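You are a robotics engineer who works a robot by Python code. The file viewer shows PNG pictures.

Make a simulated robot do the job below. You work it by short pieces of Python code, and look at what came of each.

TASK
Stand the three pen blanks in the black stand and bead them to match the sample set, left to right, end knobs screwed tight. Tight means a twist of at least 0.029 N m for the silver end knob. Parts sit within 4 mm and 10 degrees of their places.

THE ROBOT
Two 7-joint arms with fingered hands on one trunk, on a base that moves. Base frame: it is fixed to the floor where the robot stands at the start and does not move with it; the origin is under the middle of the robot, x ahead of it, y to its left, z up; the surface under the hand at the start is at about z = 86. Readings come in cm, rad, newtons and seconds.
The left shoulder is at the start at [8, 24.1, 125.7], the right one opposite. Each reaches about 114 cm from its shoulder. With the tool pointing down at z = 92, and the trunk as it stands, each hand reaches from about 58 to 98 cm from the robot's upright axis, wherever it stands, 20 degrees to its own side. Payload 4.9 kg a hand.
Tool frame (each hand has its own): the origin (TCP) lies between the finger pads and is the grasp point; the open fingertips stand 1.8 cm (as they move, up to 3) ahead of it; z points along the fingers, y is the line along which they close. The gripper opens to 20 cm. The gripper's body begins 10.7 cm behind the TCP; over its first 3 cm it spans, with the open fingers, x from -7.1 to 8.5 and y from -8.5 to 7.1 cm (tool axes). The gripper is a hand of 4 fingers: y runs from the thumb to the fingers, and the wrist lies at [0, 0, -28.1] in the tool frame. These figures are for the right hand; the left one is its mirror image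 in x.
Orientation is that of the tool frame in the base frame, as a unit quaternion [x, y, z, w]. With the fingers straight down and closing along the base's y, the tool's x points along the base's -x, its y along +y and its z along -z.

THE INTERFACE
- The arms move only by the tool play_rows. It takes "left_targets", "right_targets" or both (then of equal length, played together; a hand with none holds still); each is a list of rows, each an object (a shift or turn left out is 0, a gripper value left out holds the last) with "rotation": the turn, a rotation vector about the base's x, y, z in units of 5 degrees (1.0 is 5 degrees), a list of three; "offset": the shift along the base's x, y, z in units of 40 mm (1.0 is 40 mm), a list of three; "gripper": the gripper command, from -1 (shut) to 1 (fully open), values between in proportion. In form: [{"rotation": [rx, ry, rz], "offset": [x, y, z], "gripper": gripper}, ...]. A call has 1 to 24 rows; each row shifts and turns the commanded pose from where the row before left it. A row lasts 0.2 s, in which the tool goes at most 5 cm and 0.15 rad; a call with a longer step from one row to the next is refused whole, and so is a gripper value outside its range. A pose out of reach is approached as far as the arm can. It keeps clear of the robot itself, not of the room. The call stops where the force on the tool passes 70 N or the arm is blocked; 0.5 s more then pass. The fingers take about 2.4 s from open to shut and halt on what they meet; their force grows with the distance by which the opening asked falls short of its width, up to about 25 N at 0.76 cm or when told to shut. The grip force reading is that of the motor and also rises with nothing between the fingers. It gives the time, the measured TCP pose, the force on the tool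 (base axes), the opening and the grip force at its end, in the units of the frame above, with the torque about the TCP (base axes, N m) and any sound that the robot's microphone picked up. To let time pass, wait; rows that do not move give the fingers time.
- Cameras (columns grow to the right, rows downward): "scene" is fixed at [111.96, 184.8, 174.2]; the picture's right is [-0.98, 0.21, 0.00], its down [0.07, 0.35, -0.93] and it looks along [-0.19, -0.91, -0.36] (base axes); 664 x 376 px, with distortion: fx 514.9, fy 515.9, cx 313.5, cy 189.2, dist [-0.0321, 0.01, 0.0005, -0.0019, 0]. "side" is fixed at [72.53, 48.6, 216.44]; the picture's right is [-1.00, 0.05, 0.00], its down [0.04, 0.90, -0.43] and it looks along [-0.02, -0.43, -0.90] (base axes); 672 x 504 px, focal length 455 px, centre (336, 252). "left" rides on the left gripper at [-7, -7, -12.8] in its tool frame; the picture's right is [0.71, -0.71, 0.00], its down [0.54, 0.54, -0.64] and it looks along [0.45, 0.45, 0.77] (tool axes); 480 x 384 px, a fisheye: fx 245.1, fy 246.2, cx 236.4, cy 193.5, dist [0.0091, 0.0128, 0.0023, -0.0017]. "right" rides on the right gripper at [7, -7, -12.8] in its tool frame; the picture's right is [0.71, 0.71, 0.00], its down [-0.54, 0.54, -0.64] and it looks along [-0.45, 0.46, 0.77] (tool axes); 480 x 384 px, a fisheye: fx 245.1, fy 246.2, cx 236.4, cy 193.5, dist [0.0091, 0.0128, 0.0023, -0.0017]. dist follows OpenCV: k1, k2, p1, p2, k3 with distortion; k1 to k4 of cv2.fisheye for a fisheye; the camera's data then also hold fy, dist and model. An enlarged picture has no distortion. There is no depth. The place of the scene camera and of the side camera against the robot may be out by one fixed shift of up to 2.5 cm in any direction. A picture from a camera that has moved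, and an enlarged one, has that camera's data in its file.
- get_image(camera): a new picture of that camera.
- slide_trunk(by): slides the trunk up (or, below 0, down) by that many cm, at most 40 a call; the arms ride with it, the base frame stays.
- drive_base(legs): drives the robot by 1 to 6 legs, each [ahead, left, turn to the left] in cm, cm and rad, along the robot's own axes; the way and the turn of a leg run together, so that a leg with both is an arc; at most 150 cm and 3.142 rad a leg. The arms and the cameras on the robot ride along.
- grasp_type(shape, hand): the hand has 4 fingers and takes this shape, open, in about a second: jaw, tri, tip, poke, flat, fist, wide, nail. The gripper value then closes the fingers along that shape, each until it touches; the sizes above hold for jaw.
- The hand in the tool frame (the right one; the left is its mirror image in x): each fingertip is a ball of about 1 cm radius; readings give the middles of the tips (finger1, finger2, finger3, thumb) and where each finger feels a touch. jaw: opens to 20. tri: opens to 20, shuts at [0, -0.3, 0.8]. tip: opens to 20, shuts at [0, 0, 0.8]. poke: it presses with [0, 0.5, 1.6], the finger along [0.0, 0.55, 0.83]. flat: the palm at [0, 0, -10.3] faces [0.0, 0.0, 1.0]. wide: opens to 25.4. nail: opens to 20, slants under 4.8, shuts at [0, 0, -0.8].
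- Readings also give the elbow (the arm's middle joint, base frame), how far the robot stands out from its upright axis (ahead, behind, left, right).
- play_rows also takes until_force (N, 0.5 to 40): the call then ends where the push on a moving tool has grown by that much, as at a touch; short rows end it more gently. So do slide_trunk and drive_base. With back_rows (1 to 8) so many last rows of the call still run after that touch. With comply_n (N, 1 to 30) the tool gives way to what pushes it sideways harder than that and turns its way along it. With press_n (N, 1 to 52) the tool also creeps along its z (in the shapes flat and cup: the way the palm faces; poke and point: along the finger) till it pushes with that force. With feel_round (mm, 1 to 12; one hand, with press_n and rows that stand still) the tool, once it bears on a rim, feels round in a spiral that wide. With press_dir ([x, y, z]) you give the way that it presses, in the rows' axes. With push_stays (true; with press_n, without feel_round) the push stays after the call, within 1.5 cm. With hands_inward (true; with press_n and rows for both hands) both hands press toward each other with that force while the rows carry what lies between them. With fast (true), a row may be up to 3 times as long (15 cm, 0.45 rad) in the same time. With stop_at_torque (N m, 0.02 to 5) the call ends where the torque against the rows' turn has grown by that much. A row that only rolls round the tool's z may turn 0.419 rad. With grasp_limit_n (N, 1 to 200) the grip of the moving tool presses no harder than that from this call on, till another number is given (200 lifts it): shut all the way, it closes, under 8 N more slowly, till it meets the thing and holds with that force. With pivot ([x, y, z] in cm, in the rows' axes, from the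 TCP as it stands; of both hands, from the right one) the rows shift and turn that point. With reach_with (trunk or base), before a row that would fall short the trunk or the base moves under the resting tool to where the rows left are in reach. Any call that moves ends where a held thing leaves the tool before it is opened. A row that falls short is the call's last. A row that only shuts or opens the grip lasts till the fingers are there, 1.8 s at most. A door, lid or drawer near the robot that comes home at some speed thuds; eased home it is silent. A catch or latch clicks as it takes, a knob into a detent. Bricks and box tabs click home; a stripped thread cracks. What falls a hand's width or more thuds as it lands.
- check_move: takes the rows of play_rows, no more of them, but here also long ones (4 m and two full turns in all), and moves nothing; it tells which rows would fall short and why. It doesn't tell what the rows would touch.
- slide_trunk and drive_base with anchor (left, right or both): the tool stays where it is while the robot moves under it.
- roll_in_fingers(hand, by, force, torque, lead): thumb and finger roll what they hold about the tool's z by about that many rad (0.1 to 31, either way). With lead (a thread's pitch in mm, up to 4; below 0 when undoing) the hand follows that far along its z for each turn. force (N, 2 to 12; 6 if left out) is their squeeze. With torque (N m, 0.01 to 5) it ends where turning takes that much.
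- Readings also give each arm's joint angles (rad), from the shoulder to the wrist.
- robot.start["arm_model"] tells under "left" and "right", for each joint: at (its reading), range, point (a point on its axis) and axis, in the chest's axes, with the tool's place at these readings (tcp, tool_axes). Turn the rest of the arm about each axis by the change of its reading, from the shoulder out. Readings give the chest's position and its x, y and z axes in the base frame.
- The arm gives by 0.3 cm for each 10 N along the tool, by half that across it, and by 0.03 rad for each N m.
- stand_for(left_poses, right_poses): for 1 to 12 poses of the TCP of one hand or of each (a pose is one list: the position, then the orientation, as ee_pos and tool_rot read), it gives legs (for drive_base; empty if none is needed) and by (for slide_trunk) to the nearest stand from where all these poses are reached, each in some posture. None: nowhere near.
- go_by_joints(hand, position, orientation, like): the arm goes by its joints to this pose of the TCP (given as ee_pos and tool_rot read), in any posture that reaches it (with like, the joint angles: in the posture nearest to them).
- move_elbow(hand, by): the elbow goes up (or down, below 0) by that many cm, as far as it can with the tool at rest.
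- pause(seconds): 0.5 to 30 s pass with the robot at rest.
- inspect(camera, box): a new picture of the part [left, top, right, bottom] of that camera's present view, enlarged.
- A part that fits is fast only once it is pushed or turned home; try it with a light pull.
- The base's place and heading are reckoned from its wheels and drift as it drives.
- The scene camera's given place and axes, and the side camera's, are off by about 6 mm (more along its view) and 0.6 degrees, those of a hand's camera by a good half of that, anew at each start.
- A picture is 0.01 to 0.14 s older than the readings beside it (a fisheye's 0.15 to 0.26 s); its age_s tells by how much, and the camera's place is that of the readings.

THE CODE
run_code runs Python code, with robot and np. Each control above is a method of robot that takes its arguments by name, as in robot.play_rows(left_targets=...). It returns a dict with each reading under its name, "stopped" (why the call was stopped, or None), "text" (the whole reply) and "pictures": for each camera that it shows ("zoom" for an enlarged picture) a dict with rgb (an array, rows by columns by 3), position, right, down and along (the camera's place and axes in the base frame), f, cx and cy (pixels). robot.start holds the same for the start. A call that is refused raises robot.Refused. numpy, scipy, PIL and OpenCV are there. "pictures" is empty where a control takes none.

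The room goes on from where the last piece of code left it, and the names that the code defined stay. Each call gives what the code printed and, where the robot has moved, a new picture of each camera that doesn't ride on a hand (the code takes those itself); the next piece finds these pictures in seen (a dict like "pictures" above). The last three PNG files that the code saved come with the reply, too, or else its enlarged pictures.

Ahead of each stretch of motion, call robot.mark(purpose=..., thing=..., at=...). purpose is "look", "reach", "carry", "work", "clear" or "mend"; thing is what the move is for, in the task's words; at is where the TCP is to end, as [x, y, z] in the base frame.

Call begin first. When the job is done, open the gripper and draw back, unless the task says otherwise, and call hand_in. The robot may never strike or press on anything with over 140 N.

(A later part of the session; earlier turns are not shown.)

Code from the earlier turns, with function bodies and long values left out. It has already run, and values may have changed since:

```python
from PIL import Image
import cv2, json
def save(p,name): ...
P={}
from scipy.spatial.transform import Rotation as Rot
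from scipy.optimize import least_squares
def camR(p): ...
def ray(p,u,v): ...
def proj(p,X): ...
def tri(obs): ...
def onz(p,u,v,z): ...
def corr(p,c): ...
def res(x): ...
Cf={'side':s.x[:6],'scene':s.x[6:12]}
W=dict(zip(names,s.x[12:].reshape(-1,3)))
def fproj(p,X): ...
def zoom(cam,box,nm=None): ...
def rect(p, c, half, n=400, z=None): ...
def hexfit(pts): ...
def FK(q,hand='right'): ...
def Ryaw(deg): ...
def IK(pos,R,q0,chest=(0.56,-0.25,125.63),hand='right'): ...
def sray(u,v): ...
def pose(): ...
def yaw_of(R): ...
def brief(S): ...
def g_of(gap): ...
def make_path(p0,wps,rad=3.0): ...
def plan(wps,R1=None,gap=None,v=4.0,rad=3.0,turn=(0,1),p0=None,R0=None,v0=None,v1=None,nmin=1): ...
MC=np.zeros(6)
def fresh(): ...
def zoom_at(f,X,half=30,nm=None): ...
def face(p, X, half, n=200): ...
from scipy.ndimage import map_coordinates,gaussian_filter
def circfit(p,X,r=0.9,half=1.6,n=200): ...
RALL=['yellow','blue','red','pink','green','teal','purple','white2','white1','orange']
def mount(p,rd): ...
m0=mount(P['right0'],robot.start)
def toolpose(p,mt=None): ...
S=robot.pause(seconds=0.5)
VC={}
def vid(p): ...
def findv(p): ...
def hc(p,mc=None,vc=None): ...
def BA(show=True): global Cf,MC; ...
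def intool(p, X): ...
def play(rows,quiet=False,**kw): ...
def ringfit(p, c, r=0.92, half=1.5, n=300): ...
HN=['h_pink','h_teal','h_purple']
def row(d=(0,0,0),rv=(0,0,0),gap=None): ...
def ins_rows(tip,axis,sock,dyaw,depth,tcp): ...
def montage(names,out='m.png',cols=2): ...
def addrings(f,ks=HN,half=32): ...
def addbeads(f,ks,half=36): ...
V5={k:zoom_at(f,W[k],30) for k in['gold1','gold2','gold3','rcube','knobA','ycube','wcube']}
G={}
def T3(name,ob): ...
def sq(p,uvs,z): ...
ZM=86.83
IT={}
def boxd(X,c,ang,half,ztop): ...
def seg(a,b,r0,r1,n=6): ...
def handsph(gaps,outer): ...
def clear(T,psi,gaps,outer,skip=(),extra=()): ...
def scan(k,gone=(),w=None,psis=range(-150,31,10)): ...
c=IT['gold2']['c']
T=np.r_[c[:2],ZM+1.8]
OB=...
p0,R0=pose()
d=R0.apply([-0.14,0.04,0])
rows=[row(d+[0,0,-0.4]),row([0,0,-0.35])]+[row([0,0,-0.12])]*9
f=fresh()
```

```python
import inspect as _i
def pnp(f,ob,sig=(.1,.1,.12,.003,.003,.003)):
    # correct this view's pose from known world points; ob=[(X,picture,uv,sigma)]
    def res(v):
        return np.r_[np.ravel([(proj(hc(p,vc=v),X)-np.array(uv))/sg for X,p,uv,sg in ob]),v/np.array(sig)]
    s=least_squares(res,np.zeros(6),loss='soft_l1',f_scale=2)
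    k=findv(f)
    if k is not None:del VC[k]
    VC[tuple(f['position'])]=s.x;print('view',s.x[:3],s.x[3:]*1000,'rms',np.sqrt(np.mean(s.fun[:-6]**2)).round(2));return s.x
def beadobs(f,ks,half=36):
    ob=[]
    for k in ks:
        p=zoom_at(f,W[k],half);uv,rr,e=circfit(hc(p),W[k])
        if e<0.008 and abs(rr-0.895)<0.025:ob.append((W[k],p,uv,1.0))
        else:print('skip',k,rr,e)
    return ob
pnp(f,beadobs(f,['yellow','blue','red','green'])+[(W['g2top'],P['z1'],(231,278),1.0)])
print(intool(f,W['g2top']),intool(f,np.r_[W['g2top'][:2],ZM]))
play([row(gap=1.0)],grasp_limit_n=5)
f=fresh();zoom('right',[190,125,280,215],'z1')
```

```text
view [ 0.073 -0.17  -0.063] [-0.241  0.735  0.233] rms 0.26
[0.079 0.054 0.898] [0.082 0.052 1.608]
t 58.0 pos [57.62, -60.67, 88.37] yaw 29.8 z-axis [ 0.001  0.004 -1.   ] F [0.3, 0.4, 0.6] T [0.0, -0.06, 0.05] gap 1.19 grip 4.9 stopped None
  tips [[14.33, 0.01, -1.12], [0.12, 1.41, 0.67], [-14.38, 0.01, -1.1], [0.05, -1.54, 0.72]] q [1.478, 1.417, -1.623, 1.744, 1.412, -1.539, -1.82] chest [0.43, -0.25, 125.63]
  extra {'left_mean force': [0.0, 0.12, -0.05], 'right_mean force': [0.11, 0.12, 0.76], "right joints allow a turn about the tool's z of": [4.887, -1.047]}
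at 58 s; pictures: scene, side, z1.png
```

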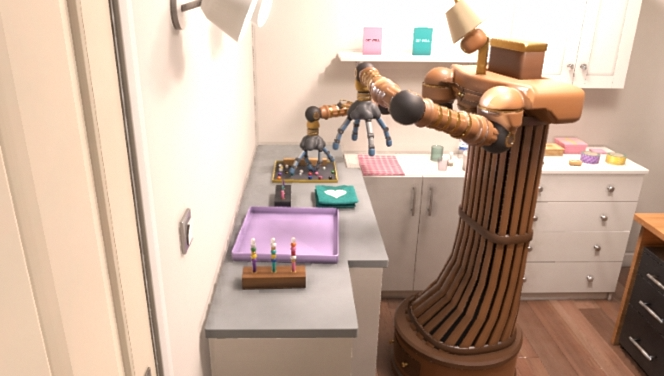

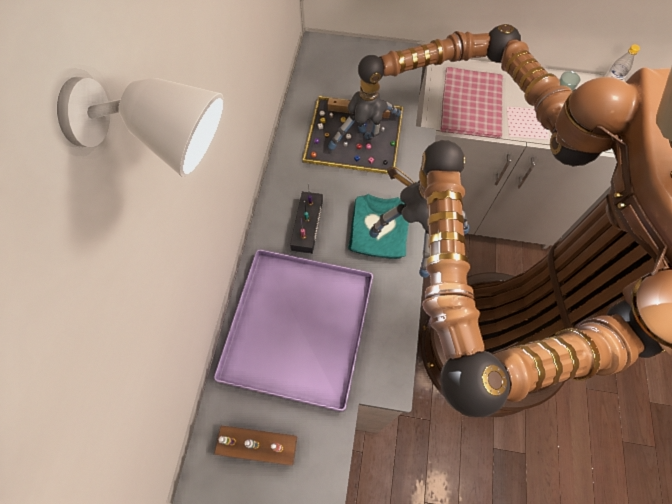

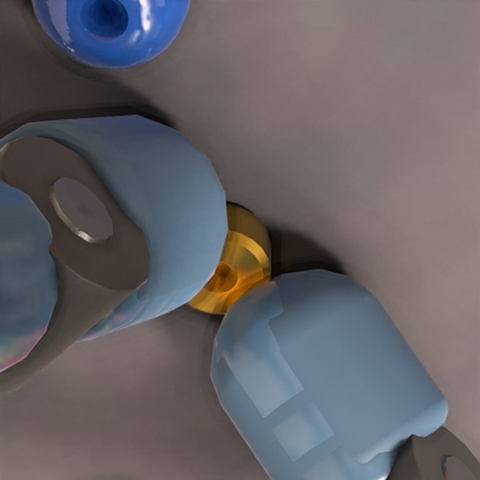

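```python
robot.mark(purpose='carry',thing='gold spacer bead',at=[80.0,-18.4,95.6])
play([row([0,0,0.2]),row([0,0,0.4]),row([0,0,0.4])])
f=fresh();zoom('right',[200,140,265,205],'z1');zoom('scene',[290,150,330,180],'zs');zoom('side',[335,110,385,150],'zd')
```

```text
t 59.2 pos [57.58, -60.62, 88.9] yaw 29.8 z-axis [ 0.001  0.004 -1.   ] F [0.7, 0.8, 0.3] T [0.01, -0.01, -0.02] gap 1.09 grip 0.1 stopped stopped in row 3 (right hand): the held thing left the tool; the commanded pose is now the measured one
  tips [[14.4, -0.06, -1.17], [0.07, 1.43, 0.78], [-14.36, -0.02, -1.2], [0.05, -1.54, 0.72]] q [1.477, 1.422, -1.614, 1.745, 1.417, -1.548, -1.817] chest [0.45, -0.27, 125.63]
  extra {"right joints allow a turn about the tool's z of": [4.887, -1.047], 'stopped in row 3 (right hand)': 'the held thing left the tool; the commanded pose is now the measured one'}
at 59 s; pictures: scene, side, z1.png, zs.png, zd.png
```

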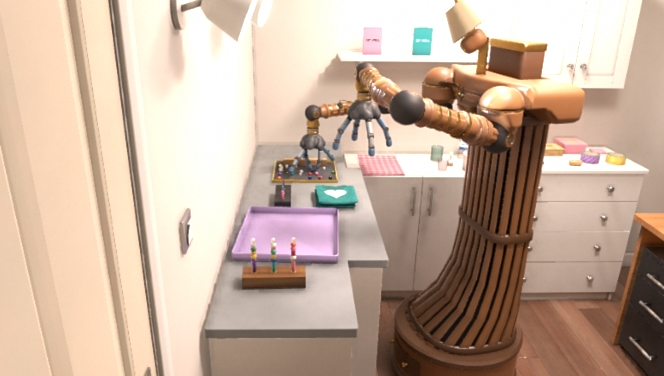

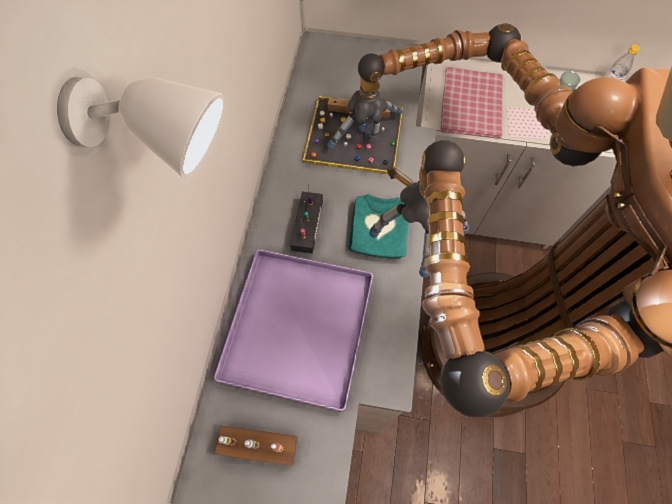

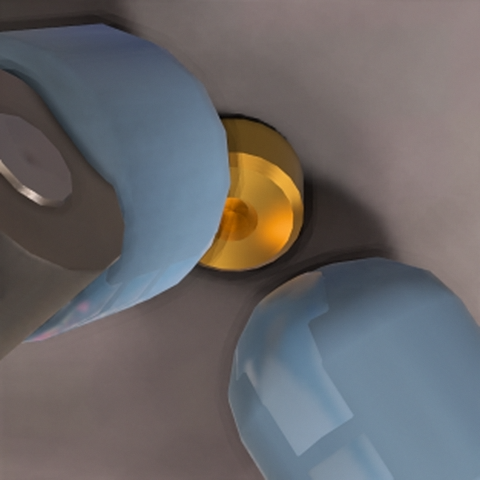

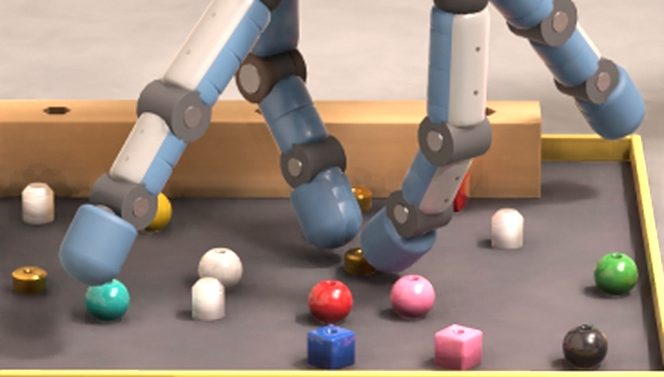

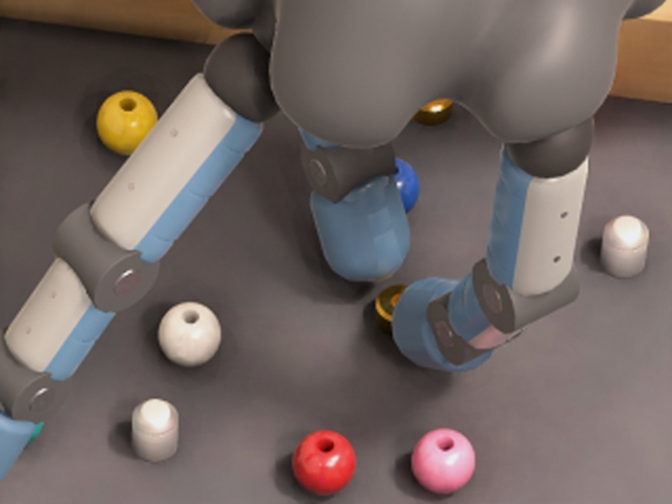

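```python
robot.mark(purpose='mend',thing='gold spacer bead',at=[57.6,-60.65,93.6])
p0,R0=pose()
play(plan([(p0[0],p0[1],93.6)],None,gap=2.6,v=3),quiet=True)
S=robot.grasp_type(shape='nail',hand='right');brief(S)
play([row(gap=2.5)])
f=fresh();save(f,'r.png');zoom('right',[160,110,300,250],'z1');zoom('scene',[285,130,340,180],'zs')
```

```text
code10:34: RuntimeWarning: divide by zero encountered in divide
  tt=np.r_[0,np.cumsum(ds/((vv[1:]+vv[:-1])/2))];n=max(nmin,int(np.ceil(tt[-1])))
Traceback (most recent call last):
  File "code41", line 4, in <module>
    play(plan([(p0[0],p0[1],93.6)],None,gap=2.6,v=3),quiet=True)
         ~~~~^^^^^^^^^^^^^^^^^^^^^^^^^^^^^^^^^^^^^^^
  File "code10", line 34, in plan
    tt=np.r_[0,np.cumsum(ds/((vv[1:]+vv[:-1])/2))];n=max(nmin,int(np.ceil(tt[-1])))
                                                              ~~~^^^^^^^^^^^^^^^^^
OverflowError: cannot convert float infinity to integer
at 59 s; pictures: none, as the robot has not moved
```

```python
_plan=plan
def plan(wps,R1=None,gap=None,v=4.0,**kw): return _plan(wps,R1,gap,float(v),**kw)
p0,R0=pose()
play(plan([(p0[0],p0[1],93.6)],None,gap=2.6,v=3),quiet=True)
S=robot.grasp_type(shape='nail',hand='right');brief(S)
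play([row(gap=2.5)])
f=fresh();save(f,'r.png');zoom('right',[160,110,300,250],'z1');zoom('scene',[285,130,340,180],'zs')
```

```text
t 61.3 pos [57.62, -60.63, 93.73] yaw 29.8 z-axis [ 0.001  0.004 -1.   ] F [-0.1, 0.1, -1.1] T [0.01, -0.04, -0.02] gap 19.25 grip 0.0 stopped None
  tips [[14.58, -0.02, -1.23], [0.02, 10.92, 0.85], [-14.57, 0.02, -1.29], [-0.04, -10.9, 0.93]] q [1.477, 1.464, -1.55, 1.761, 1.471, -1.604, -1.81] chest [0.44, -0.27, 125.63]
t 64.9 pos [57.62, -60.62, 93.73] yaw 29.8 z-axis [ 0.001  0.004 -1.   ] F [0.2, 1.0, -0.3] T [-0.02, 0.0, -0.03] gap 2.53 grip 0.0 stopped None
  tips [[14.39, -0.01, -1.23], [0.0, 2.05, -0.84], [-14.39, -0.02, -1.21], [0.0, -2.23, -0.77]] q [1.477, 1.464, -1.55, 1.761, 1.471, -1.604, -1.81] chest [0.44, -0.27, 125.63]
  extra {'left_mean force': [0.07, 0.13, -0.05], 'right_mean force': [-0.03, 0.0, -0.11], "right joints allow a turn about the tool's z of": [4.887, -1.047]}
at 65 s; pictures: scene, side, r.png, z1.png, zs.png
```

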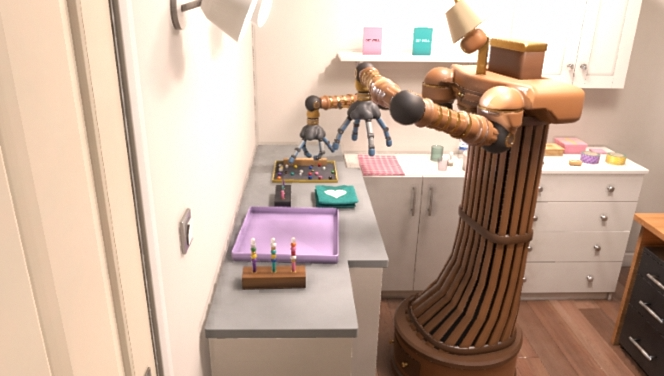

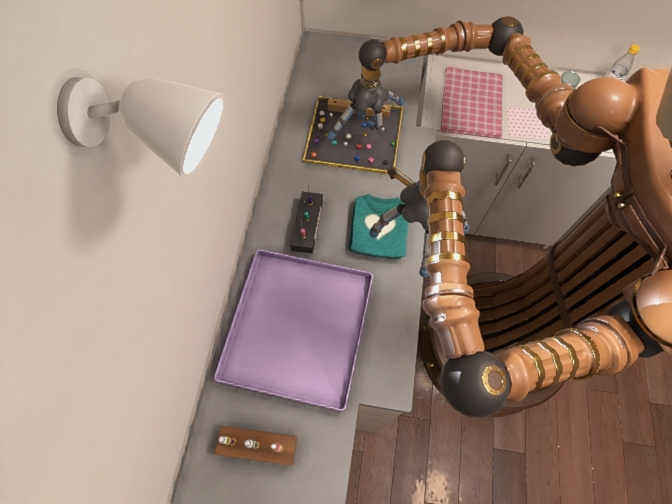

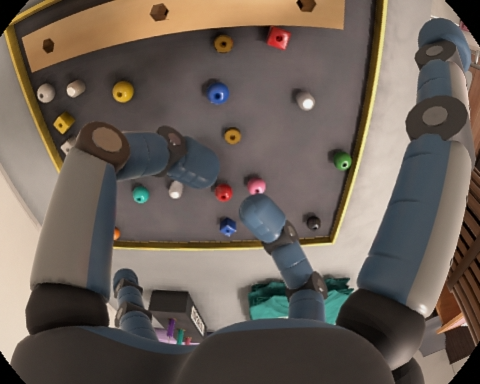

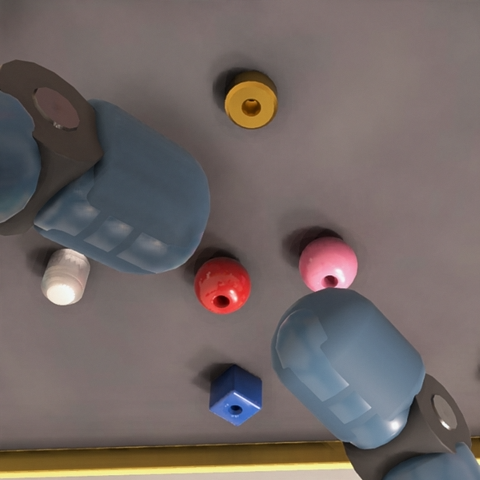

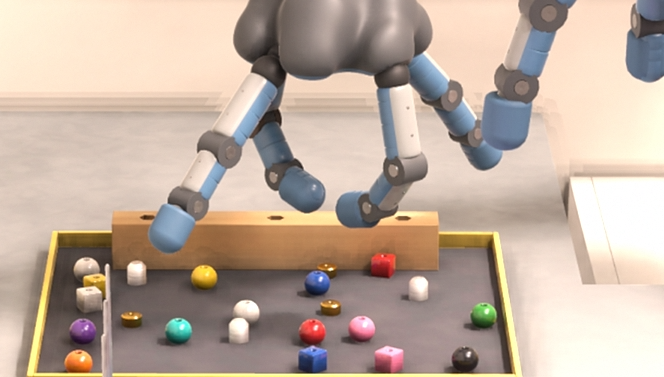

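```python
_hs_tip=handsph
def _hs_nail(gaps,outer):
    pin=[];out=[]
    for s in(1,-1):
        for g in gaps:
            y=g/2+0.9;pin+=seg((0,s*y,-.8),(0,s*(y+2.3),-1.6),1.08,1.2,5)+seg((0,s*(y+2.3),-1.6),(0,s*(5.3+.58*y),-5.3),1.2,1.4)
        for t in outer:
            a=np.array([s*(14.6-3.1*t),0,min(-0.8,-1.3+1.9*np.sin(t*1.2)/np.sin(1.2))]);k=np.array([s*(11-1.8*t),0,-5.9+.9*t]);out+=seg(a,k,1.1,1.35)+seg(k,(s*5.3,0,-11.2),1.35,1.3)
    return pin,out
for k in RALL:IT[k]['c'][:2]=W[k][:2]
IT['gold2']['c'][:2]=W['g2top'][:2]
def scann(k,gone=(),psis=range(-150,31,5),w=1.4):
    global handsph
    handsph=_hs_nail;T=np.r_[IT[k]['c'][:2],ZM+0.3];print('--',k)
    for psi in psis:
        a=clear(T,psi,(w,w+1.0),(0,.25,.5),(k,)+tuple(gone))
        if min(a[0][0],a[1][0])>-0.35:print(psi,a)
    handsph=_hs_tip
scann('gold2');scann('gold3',['gold2','white2','rcube','pink','orange','blue','ycube','teal']);scann('gold1',['gold2','white2','rcube','pink','orange','blue','ycube','teal','gold3','white1','purple','yellow'])
zoom('right',[160,125,230,195],'z1');zoom('right',[230,185,300,255],'z2');zoom('scene',[300,145,328,168],'zs')
```

```text
-- gold2
-150 [(0.17, 'blue'), (-0.1, 'rim-u')]
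-145 [(0.46, 'blue'), (-0.33, 'rack')]
-20 [(-0.27, 'blue'), (-0.29, 'rim-u')]
30 [(0.17, 'blue'), (-0.1, 'rim-u')]
-- gold3
-20 [(0.7, 'purple'), (-0.06, 'red')]
-15 [(1.02, 'purple'), (1.05, 'red')]
-10 [(0.79, 'wcube'), (1.08, 'wall')]
-5 [(0.51, 'wcube'), (1.18, 'wall')]
0 [(0.18, 'wcube'), (1.4, 'wall')]
5 [(-0.14, 'wcube'), (1.72, 'wall')]
-- gold1
at 65 s; pictures: z1.png, z2.png, zs.png
```

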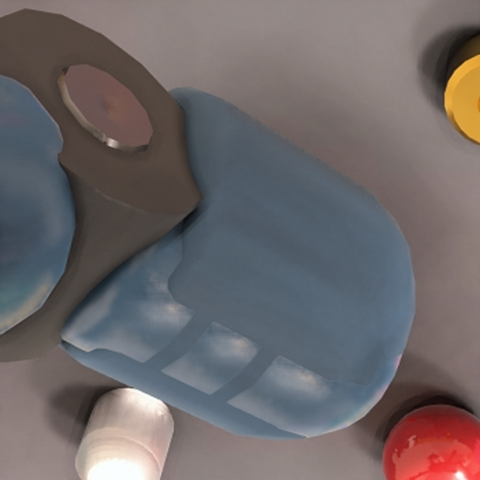

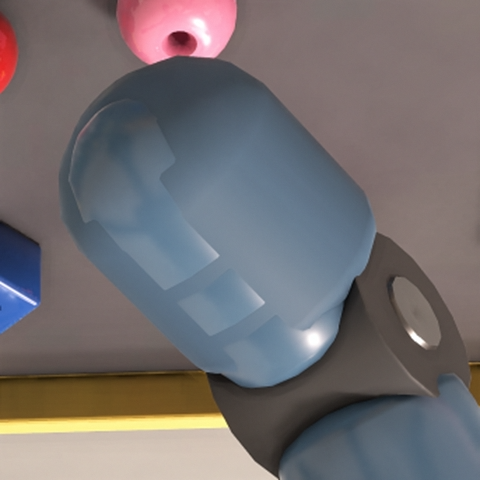

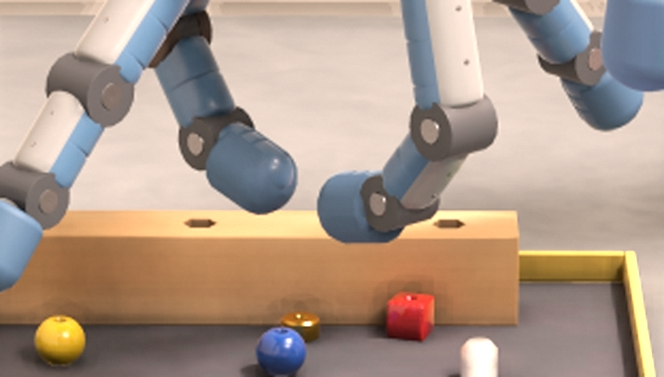

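```python
def holefit(p,X,r=0.245,half=0.6,n=240,search=0.35,show=None):
    # hole rim (circle in the horizontal plane through X)
    s=np.linspace(half,-half,n);gx,gy=np.meshgrid(s,s,indexing='ij')
    cc=(np.stack([X[0]+gx,X[1]+gy,np.full_like(gx,X[2])],-1)-p['position'])@np.linalg.inv(camR(p)).T
    u=p['cx']+p['f']*cc[...,0]/cc[...,2]-.5;v=p['cy']+p['f']*cc[...,1]/cc[...,2]-.5
    im=cv2.remap(np.asarray(p['rgb']).astype(np.uint8),u.astype(np.float32),v.astype(np.float32),cv2.INTER_CUBIC);k=(n-1)/(2*half)
    lab=gaussian_filter(cv2.cvtColor(im,cv2.COLOR_RGB2LAB).astype(float),(2,2,0));gx_=np.gradient(lab,axis=1);gy_=np.gradient(lab,axis=0)
    a=np.linspace(0,2*np.pi,72,endpoint=False);best=None
    cs=np.arange(-search*k,search*k+.1,1.5)+(n-1)/2;CX,CY=np.meshgrid(cs,cs)
    sc_=np.zeros(CX.shape)
    for t in a:
        g=np.sqrt(((gx_*np.cos(t)+gy_*np.sin(t))**2).sum(-1));g=np.minimum(g,2.0)
        sc_+=map_coordinates(g,[CY+r*k*np.sin(t),CX+r*k*np.cos(t)],order=1)
    j=np.unravel_index(sc_.argmax(),sc_.shape);cx,cy=CX[j],CY[j]
    Y=np.array([X[0]+half-cy/k,X[1]+half-cx/k,X[2]])
    return Y,sc_.max()/72
def draw(p,items,name):
    im=np.ascontiguousarray(np.asarray(p['rgb']).astype(np.uint8)).copy()
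    for X,r,col in items:
        pts=np.array([proj(p,np.array(X)+[r*np.cos(t),r*np.sin(t),0])-.5 for t in np.linspace(0,2*np.pi,24,endpoint=False)])
        for q in pts:cv2.circle(im,(int(round(q[0])),int(round(q[1]))),1,col,-1)
    P[name]=dict(p,rgb=im);Image.fromarray(im).save(name+'.png')
pnp(f,beadobs(f,['yellow','blue','red','green','teal','white1']))
p=hc(zoom_at(f,W['g2top'],24));Y,scv=holefit(p,W['g2top']);print(Y,scv,intool(f,Y));draw(p,[(Y,.245,(0,255,0))],'d1')
```

```text
view [-0.044 -0.096 -0.029] [ 0.472 -1.907  0.478] rms 0.3
[ 57.593 -60.708  87.54 ] 1.9911598584563055 [ 0.122 -0.176  6.274]
at 65 s; pictures: d1.png
```

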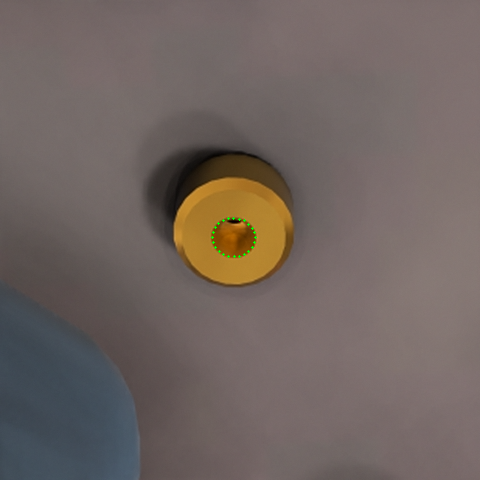

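```python
robot.mark(purpose='reach',thing='gold spacer bead',at=[57.6,-60.65,86.85])
p0,R0=pose();d=R0.apply([0.12,-0.09,0]);d[2]=0
rows=plan([p0+d+[0,0,-5.7]],Rot.from_euler('z',2.2,degrees=True)*R0,v=2.5,v1=0.4)
play(rows,quiet=True)
play([row([0,0,-0.25])]*2+[row([0,0,-0.12])]*9,until_force=2)
f=fresh();save(f,'r.png');zoom('right',[190,140,280,230],'z1');zoom('scene',[285,140,340,185],'zs')
```

```text
t 69.3 pos [57.55, -60.92, 86.67] yaw 32.0 z-axis [ 0.  0. -1.] F [-0.2, -1.0, 0.8] T [-0.01, -0.03, -0.03] gap 2.58 grip 0.1 stopped stopped in row 11 (right hand): the force on the tool changed by as much as was asked; the commanded pose now lies on the row's line, as far along as the tool got
  tips [[14.59, -0.01, -1.3], [0.0, 2.16, -0.84], [-14.53, 0.09, -1.31], [-0.03, -2.16, -0.8]] q [1.477, 1.398, -1.642, 1.733, 1.388, -1.525, -1.862] chest [0.45, -0.32, 125.45]
  extra {'right_touch': [None, [0.01, 2.31, 0.07], None, [0.0, -2.19, 0.17]], "right joints allow a turn about the tool's z of": [5.061, -1.047], 'stopped in row 11 (right hand)': "the force on the tool changed by as much as was asked; the commanded pose now lies on the row's line, as far along as the tool got"}
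at 69 s; pictures: scene, side, r.png, z1.png, zs.png
```

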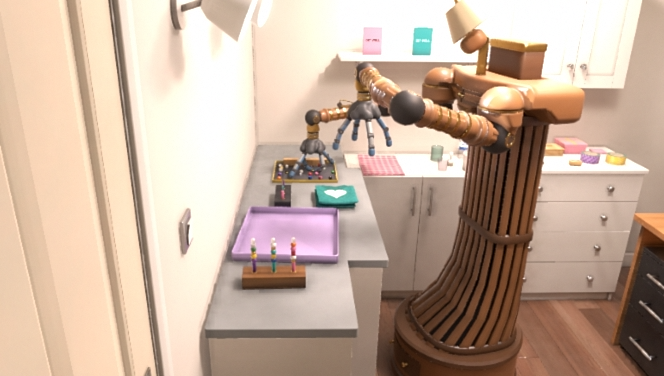

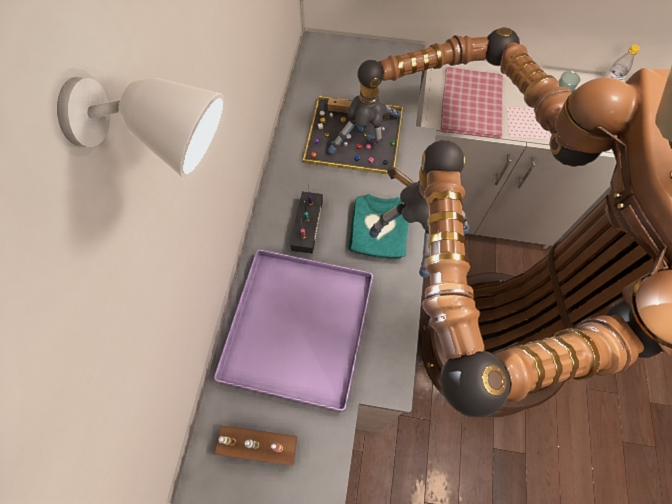

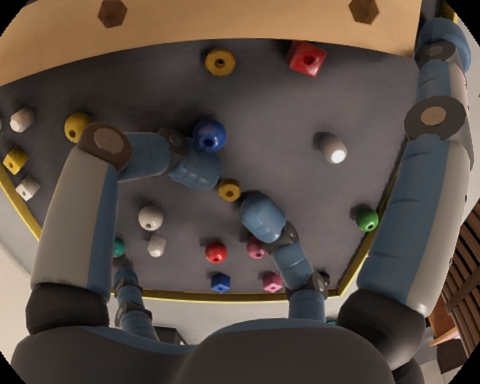

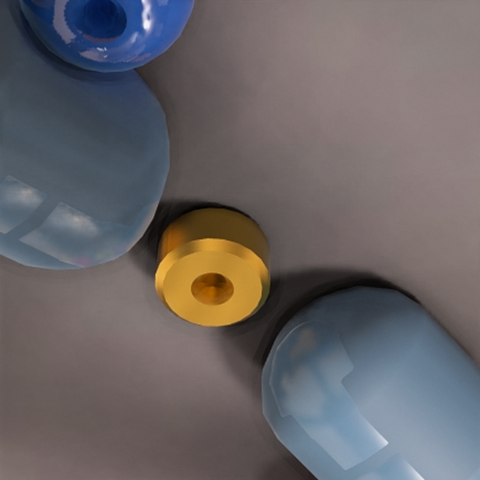

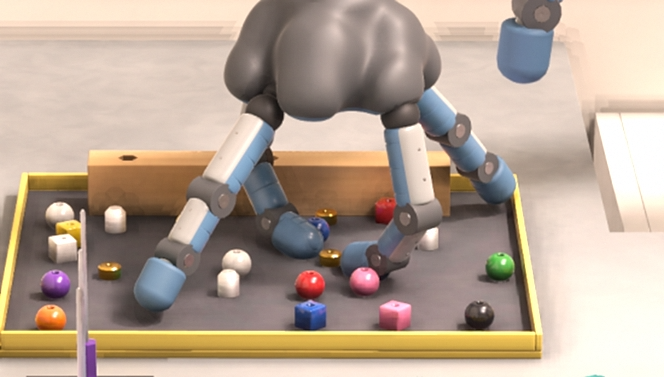

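```python
pnp(f,beadobs(f,['red','green','white2','blue']))
p=hc(P['z1']);Y,scv=holefit(p,Y);print(Y,scv,intool(f,Y))
```

```text
view [-0.013 -0.066 -0.135] [-0.864 -1.329 -0.401] rms 0.17
[ 57.597 -60.674  87.54 ] 1.997851261077312 [-0.113 -0.004 -0.899]
at 69 s; pictures: 202_zoom.png, 203_zoom.png, 204_zoom.png
```

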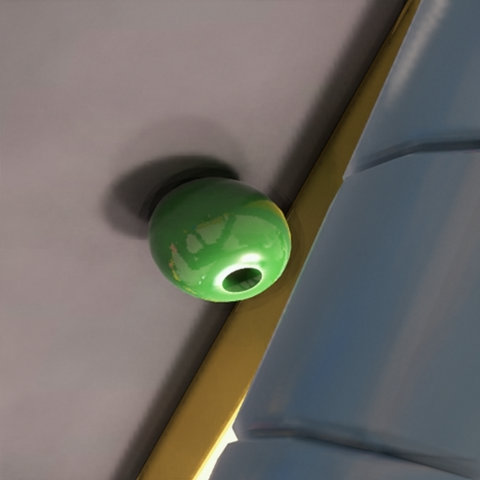

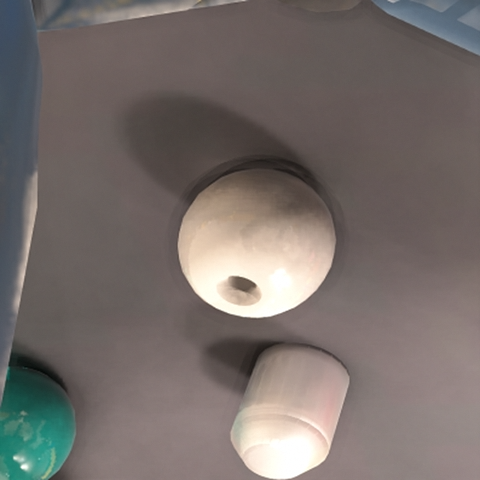

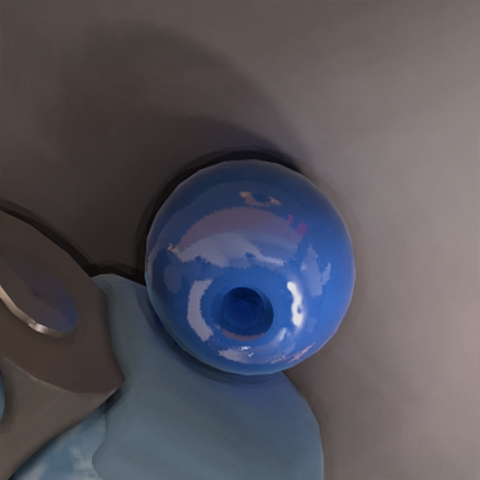

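```python
p0,R0=pose();d=R0.apply([-0.09,0,0]);d[2]=0
play([row(d),{'gripper':-1}],grasp_limit_n=5,press_n=3)
f=fresh();save(f,'r.png');zoom('right',[190,140,280,230],'z1');zoom('scene',[285,140,340,185],'zs')
```

```text
t 70.2 pos [57.59, -60.87, 86.68] yaw 32.2 z-axis [ 0.001  0.002 -1.   ] F [0.1, -0.3, 4.4] T [-0.01, 0.05, -0.03] gap 0.98 grip 1.6 stopped None
  tips [[14.59, -0.01, -1.3], [-0.03, 1.51, -0.82], [-14.53, 0.09, -1.31], [0.06, -1.4, -0.77]] q [1.475, 1.398, -1.642, 1.733, 1.388, -1.525, -1.862] chest [0.44, -0.3, 125.45]
  extra {'right_touch': [None, [0.02, 1.26, -0.21], None, [0.04, -0.9, -0.23]], "right joints allow a turn about the tool's z of": [5.061, -1.047]}
at 70 s; pictures: scene, side, r.png, z1.png, zs.png
```

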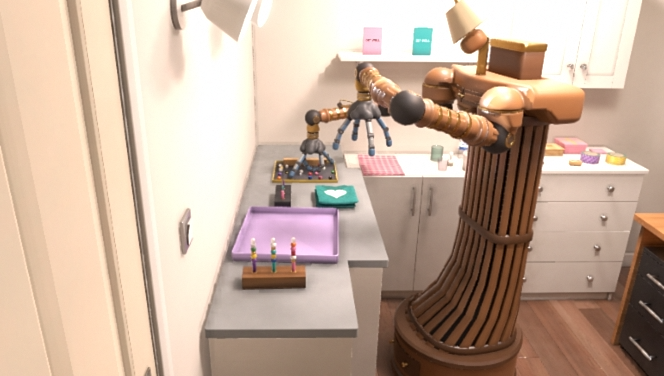

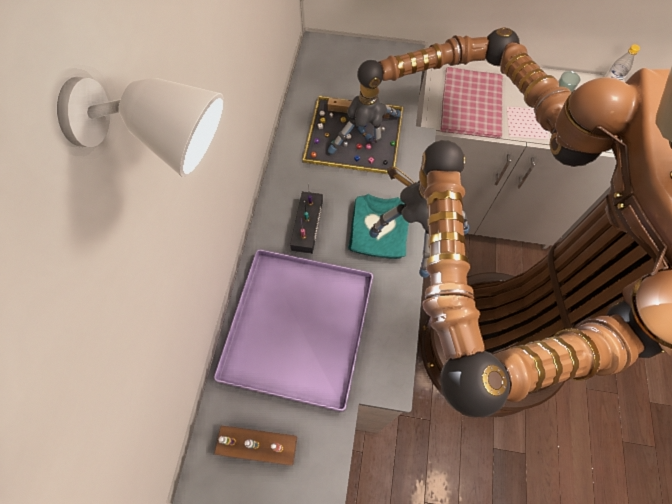

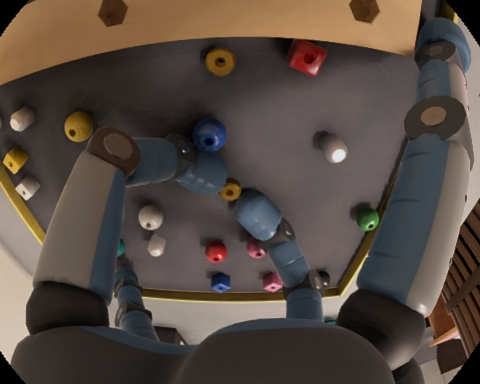

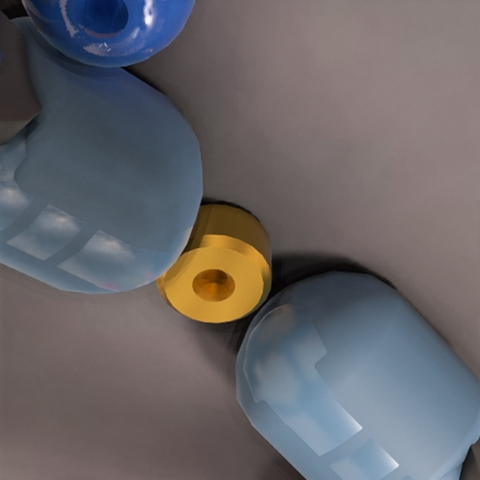

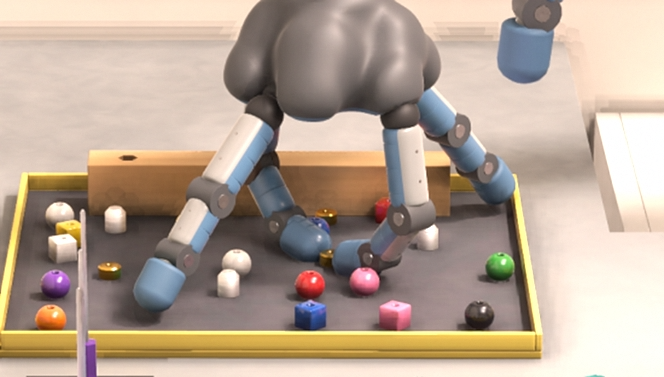

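```python
robot.mark(purpose='carry',thing='gold spacer bead',at=[80.0,-18.4,94.2])
play([row([0,0,0.06]),row([0,0,0.2]),row([0,0,0.5]),row([0,0,0.7])])
f=fresh();zoom('right',[190,140,280,230],'z1');zoom('scene',[290,150,330,180],'zs')
```

```text
t 71.5 pos [57.58, -60.76, 87.98] yaw 32.2 z-axis [ 0.  0. -1.] F [-0.3, 0.6, -0.2] T [0.04, 0.01, 0.02] gap 1.04 grip 5.1 stopped None
  tips [[12.13, 0.06, 0.3], [-0.07, 1.43, -1.02], [-12.27, 0.02, 0.29], [-0.01, -1.22, -0.92]] q [1.477, 1.412, -1.623, 1.74, 1.401, -1.543, -1.859] chest [0.45, -0.31, 125.44]
  extra {'right_touch': [None, [-0.08, 0.69, -0.18], None, [-0.06, -0.61, -0.2]], "right joints allow a turn about the tool's z of": [5.061, -1.047]}
at 72 s; pictures: scene, side, z1.png, zs.png
```

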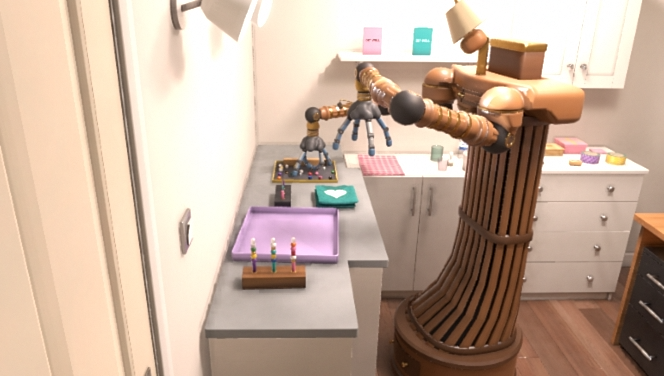

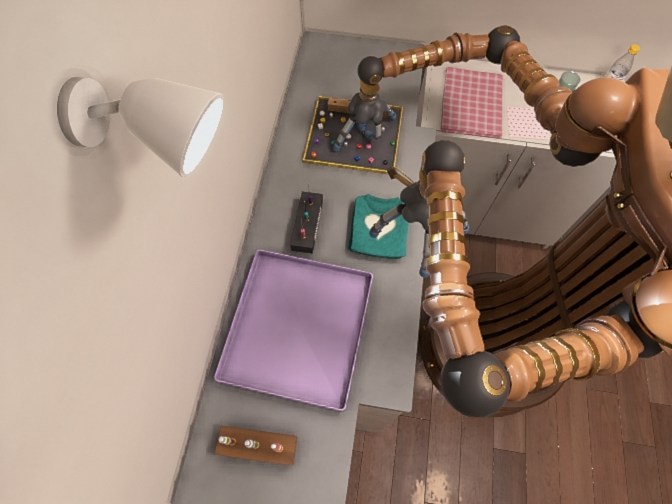

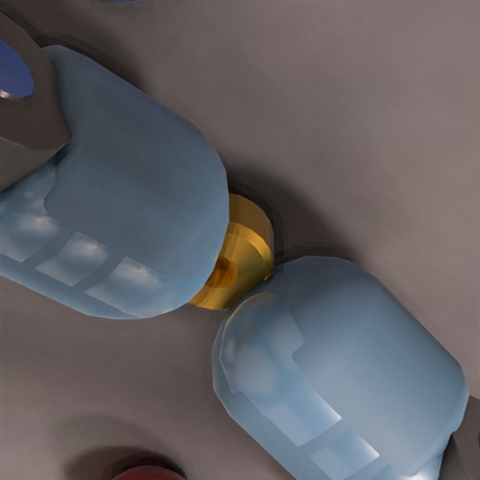

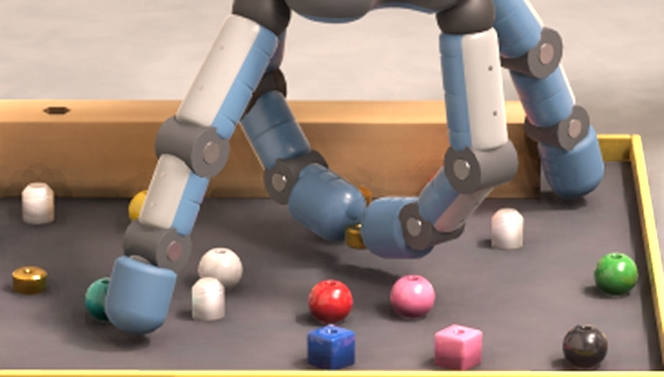

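```python
DZ=0.28
zoom('side',[282,178,332,240],'rods')
T=np.array([80.03,-18.5,101.5-DZ+0.3+1.3])
p0,R0=pose()
rows=plan([(p0[0],p0[1],99),(T[0]-4,T[1]-9,105.5),(T[0],T[1],105.5),T],Ryaw(-56.2),v=4.2,rad=3,turn=(0.14,0.8),v0=0.8)
print(len(rows),robot.check_move(right_targets=rows[:24])['text'])
play(rows)
f=fresh();save(f,'r.png');zoom('right',[195,130,270,215],'z1');zoom('scene',[272,163,296,187],'zs');zoom('side',[280,200,320,240],'zd');montage(['z1','rods','zs','zd'])
```

```text
19 every row is in reach
right fingertips at the last pose, as now bent (base frame): [[73.3, -8.3, 102.4], [81.2, -17.7, 103.8], [86.8, -28.6, 102.6], [79.0, -19.2, 103.7]]
t 75.8 pos [79.95, -18.55, 102.88] yaw -56.2 z-axis [ 0.005  0.002 -1.   ] F [1.1, 0.2, -0.3] T [0.01, -0.04, -0.02] gap 0.67 grip 5.2 stopped None
  tips [[12.13, 0.01, 0.42], [0.0, 1.25, -0.81], [-12.07, 0.09, 0.27], [0.04, -1.18, -0.83]] q [0.579, 1.609, -1.482, 1.381, 1.585, -1.656, 0.211] chest [0.73, -0.1, 125.33]
  extra {'right_touch': [None, [0.03, 0.7, -0.01], None, [-0.12, -0.58, -0.03]], "right joints allow a turn about the tool's z of": [2.793, -3.142]}
at 76 s; pictures: scene, side, zs.png, zd.png, m.png
```

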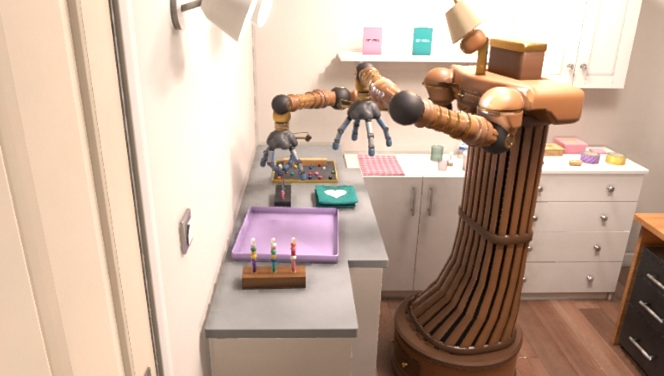

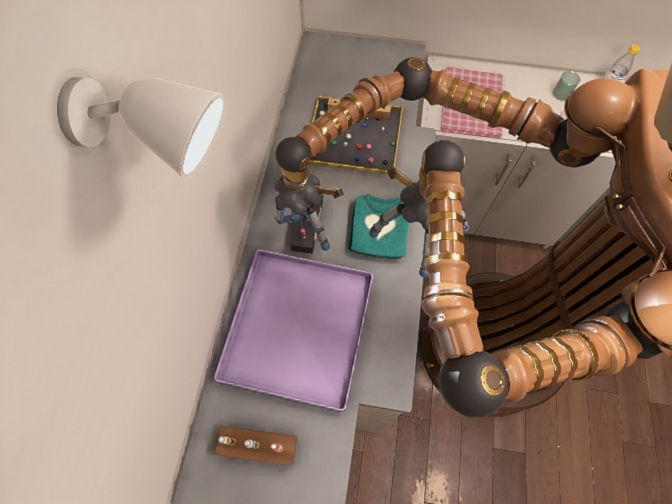

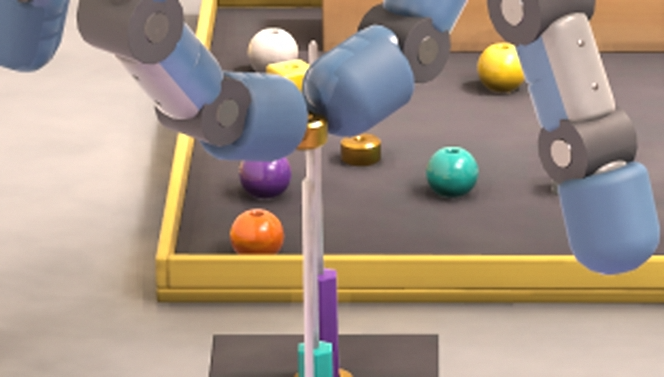

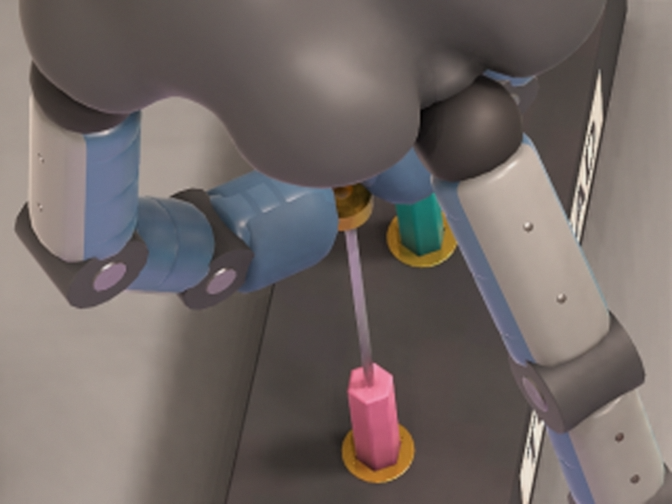

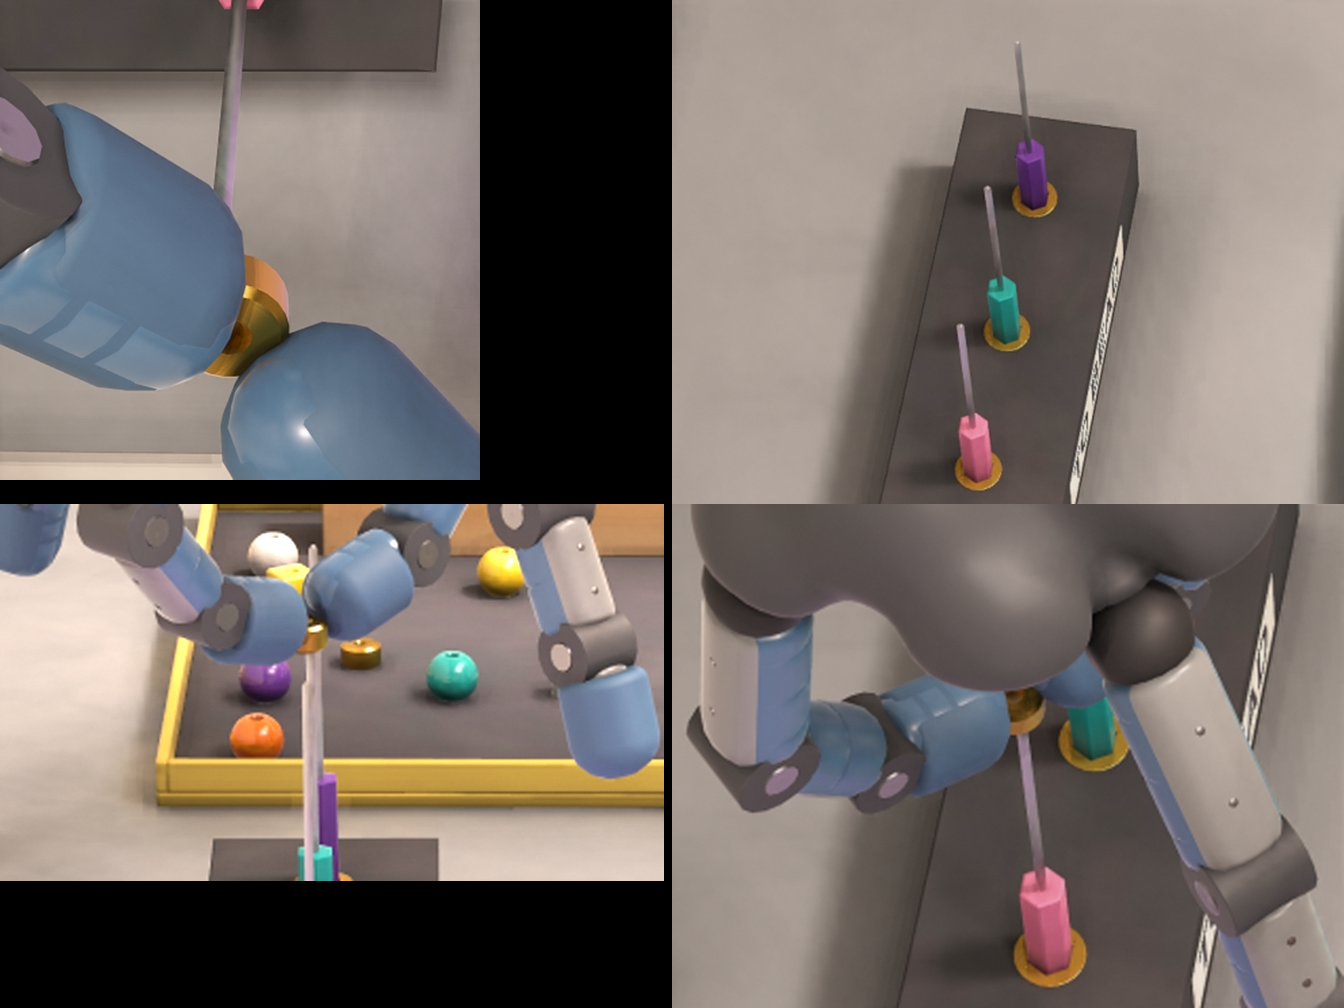

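```python
def ringobs(f,ks=HN,half=30):
    ob=[]
    for k in ks:
        p=zoom_at(f,W[k],half);uv,rr,e,ok=ringfit(hc(p),W[k])
        if e<0.008 and abs(rr-0.9)<0.025 and ok>0.45:ob.append((W[k],p,uv,0.8))
        else:print('skip',k,round(rr,3),round(e,3),ok)
    return ob
ob=ringobs(f);pnp(f,ob)
rods=corr(P['rods'],Cf['side'])
ZT=101.5
TIP={k:onz(rods,*uv,ZT) for k,uv in(('pink',(289,326.5)),('teal',(316,189)),('purple',(346,43.5)))};print(TIP,[proj(rods,W[k]) for k in HN])
def fromtool(p,x):
    q=hc(p);c=Rot.from_rotvec(MC[3:]).inv().apply(np.linalg.solve(m0[1],np.asarray(x)-m0[0])-MC[:3]);return q['position']+camR(q)@c
def up(p,box,k=3):
    x0,y0,x1,y1=box;im=cv2.resize(np.asarray(p['rgb']).astype(np.uint8)[y0:y1,x0:x1],None,fx=k,fy=k,interpolation=cv2.INTER_CUBIC)
    return dict(p,rgb=im,f=p['f']*k,cx=(p['cx']-x0)*k,cy=(p['cy']-y0)*k)
def crop(p,X,half,n=480):
    u,v=proj(p,X);h=half*p['f']/np.linalg.norm(np.array(X)-p['position']);k=n/(2*h)
    M=np.array([[k,0,-(u-h)*k+0.5*k-0.5],[0,k,-(v-h)*k+0.5*k-0.5]])
    im=cv2.warpAffine(np.asarray(p['rgb']).astype(np.uint8),M,(n,n),flags=cv2.INTER_CUBIC)
    return dict(p,rgb=im,f=p['f']*k,cx=(p['cx']-(u-h))*k,cy=(p['cy']-(v-h))*k)
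Xs=fromtool(f,[-0.05,0.06,-0.69]);print(Xs)
pz=hc(zoom_at(f,Xs,24));Y,scv=holefit(pz,Xs,search=0.2);print(Y,scv,intool(f,Y))
def over(Y,tip,pics,h=0.7,r=0.7,half=1.8):
    for i,p in enumerate(pics):
        draw(crop(p,Y-[0,0,0.7],half),[(Y,.245,(0,255,0)),(Y-[0,0,.08],r,(0,255,255)),(Y-[0,0,h-.08],r,(255,0,255)),(tip,.08,(255,0,0)),(tip-[0,0,.25],.15,(255,0,0))],'o%d'%i)
    montage(['o%d'%i for i in range(len(pics))],cols=3)
over(Y,TIP['pink'],[pz,corr(P['zs'],Cf['scene']),corr(P['zd'],Cf['side'])])
```

```text
view [ 0.013  0.022 -0.01 ] [ 0.722 -0.27   0.598] rms 0.2
{'pink': array([ 80.009, -18.558, 101.5  ]), 'teal': array([ 78.983, -24.338, 101.5  ]), 'purple': array([ 77.801, -30.694, 101.5  ])} [array([307.442, 469.153]), array([335.924, 331.131]), array([363.219, 198.194])]
[ 80.164 -18.432 103.643]
[ 80.319 -18.427 103.643] 1.38696536709028 [-0.133  0.191 -0.689]
at 76 s; pictures: o1.png, o2.png, m.png
```

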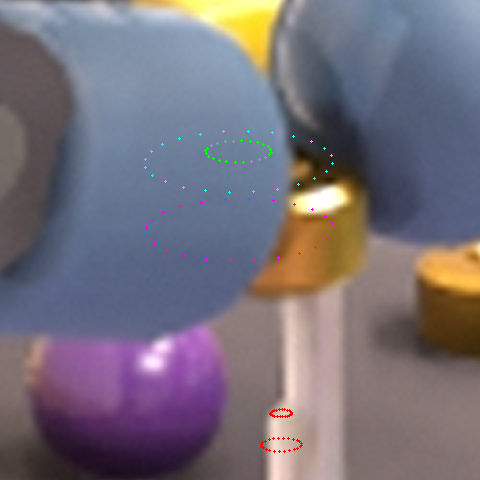

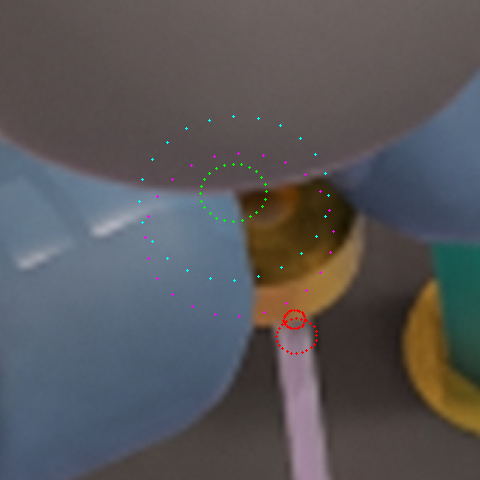

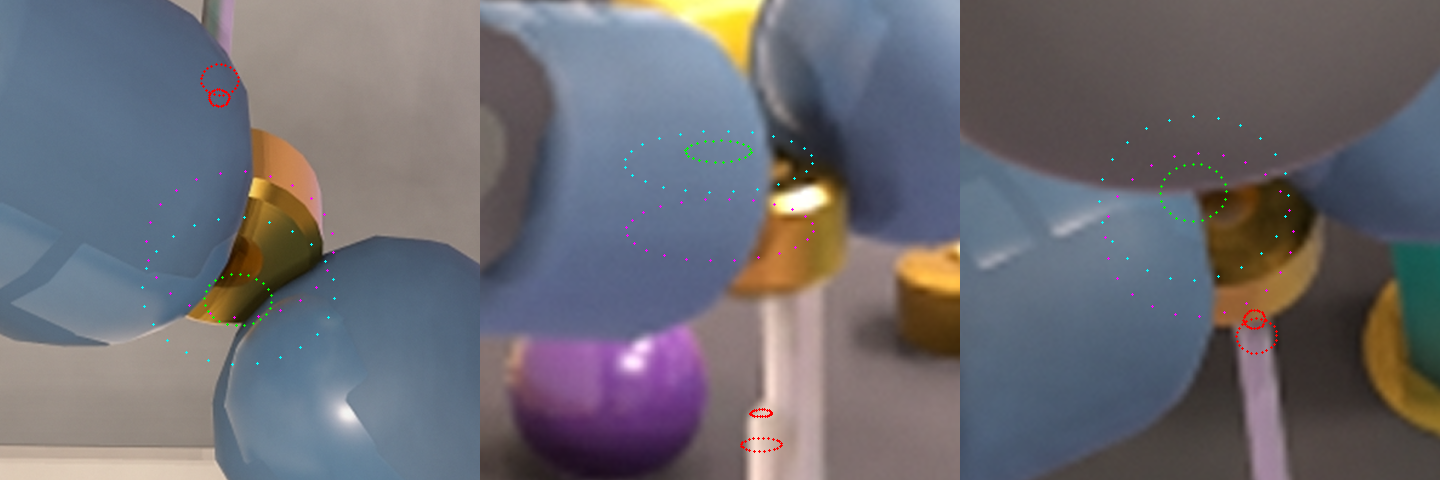

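```python
Y,e=tri([(P['o0'],230,261),(P['o2'],263,197)]);print(Y,e,proj(P['o1'],Y),intool(f,Y))
over(Y,TIP['pink'],[pz,corr(P['zs'],Cf['scene']),corr(P['zd'],Cf['side'])],half=1.5)
h1=hc(P['z1'])
for z in(95,97,99.5):print(proj(h1,W['h_pink']+(TIP['pink']-W['h_pink'])*(z-90.68)/(101.5-90.68)))
```

```text
[ 80.101 -18.462 103.469] [np.float64(0.021166690511904448), np.float64(0.021166690511903168)] [266.908 170.24 ] [-0.04  -0.01  -0.516]
[241.23    6.781]
[237.034  65.696]
[230.828 152.826]
at 76 s; pictures: o1.png, o2.png, m.png
```

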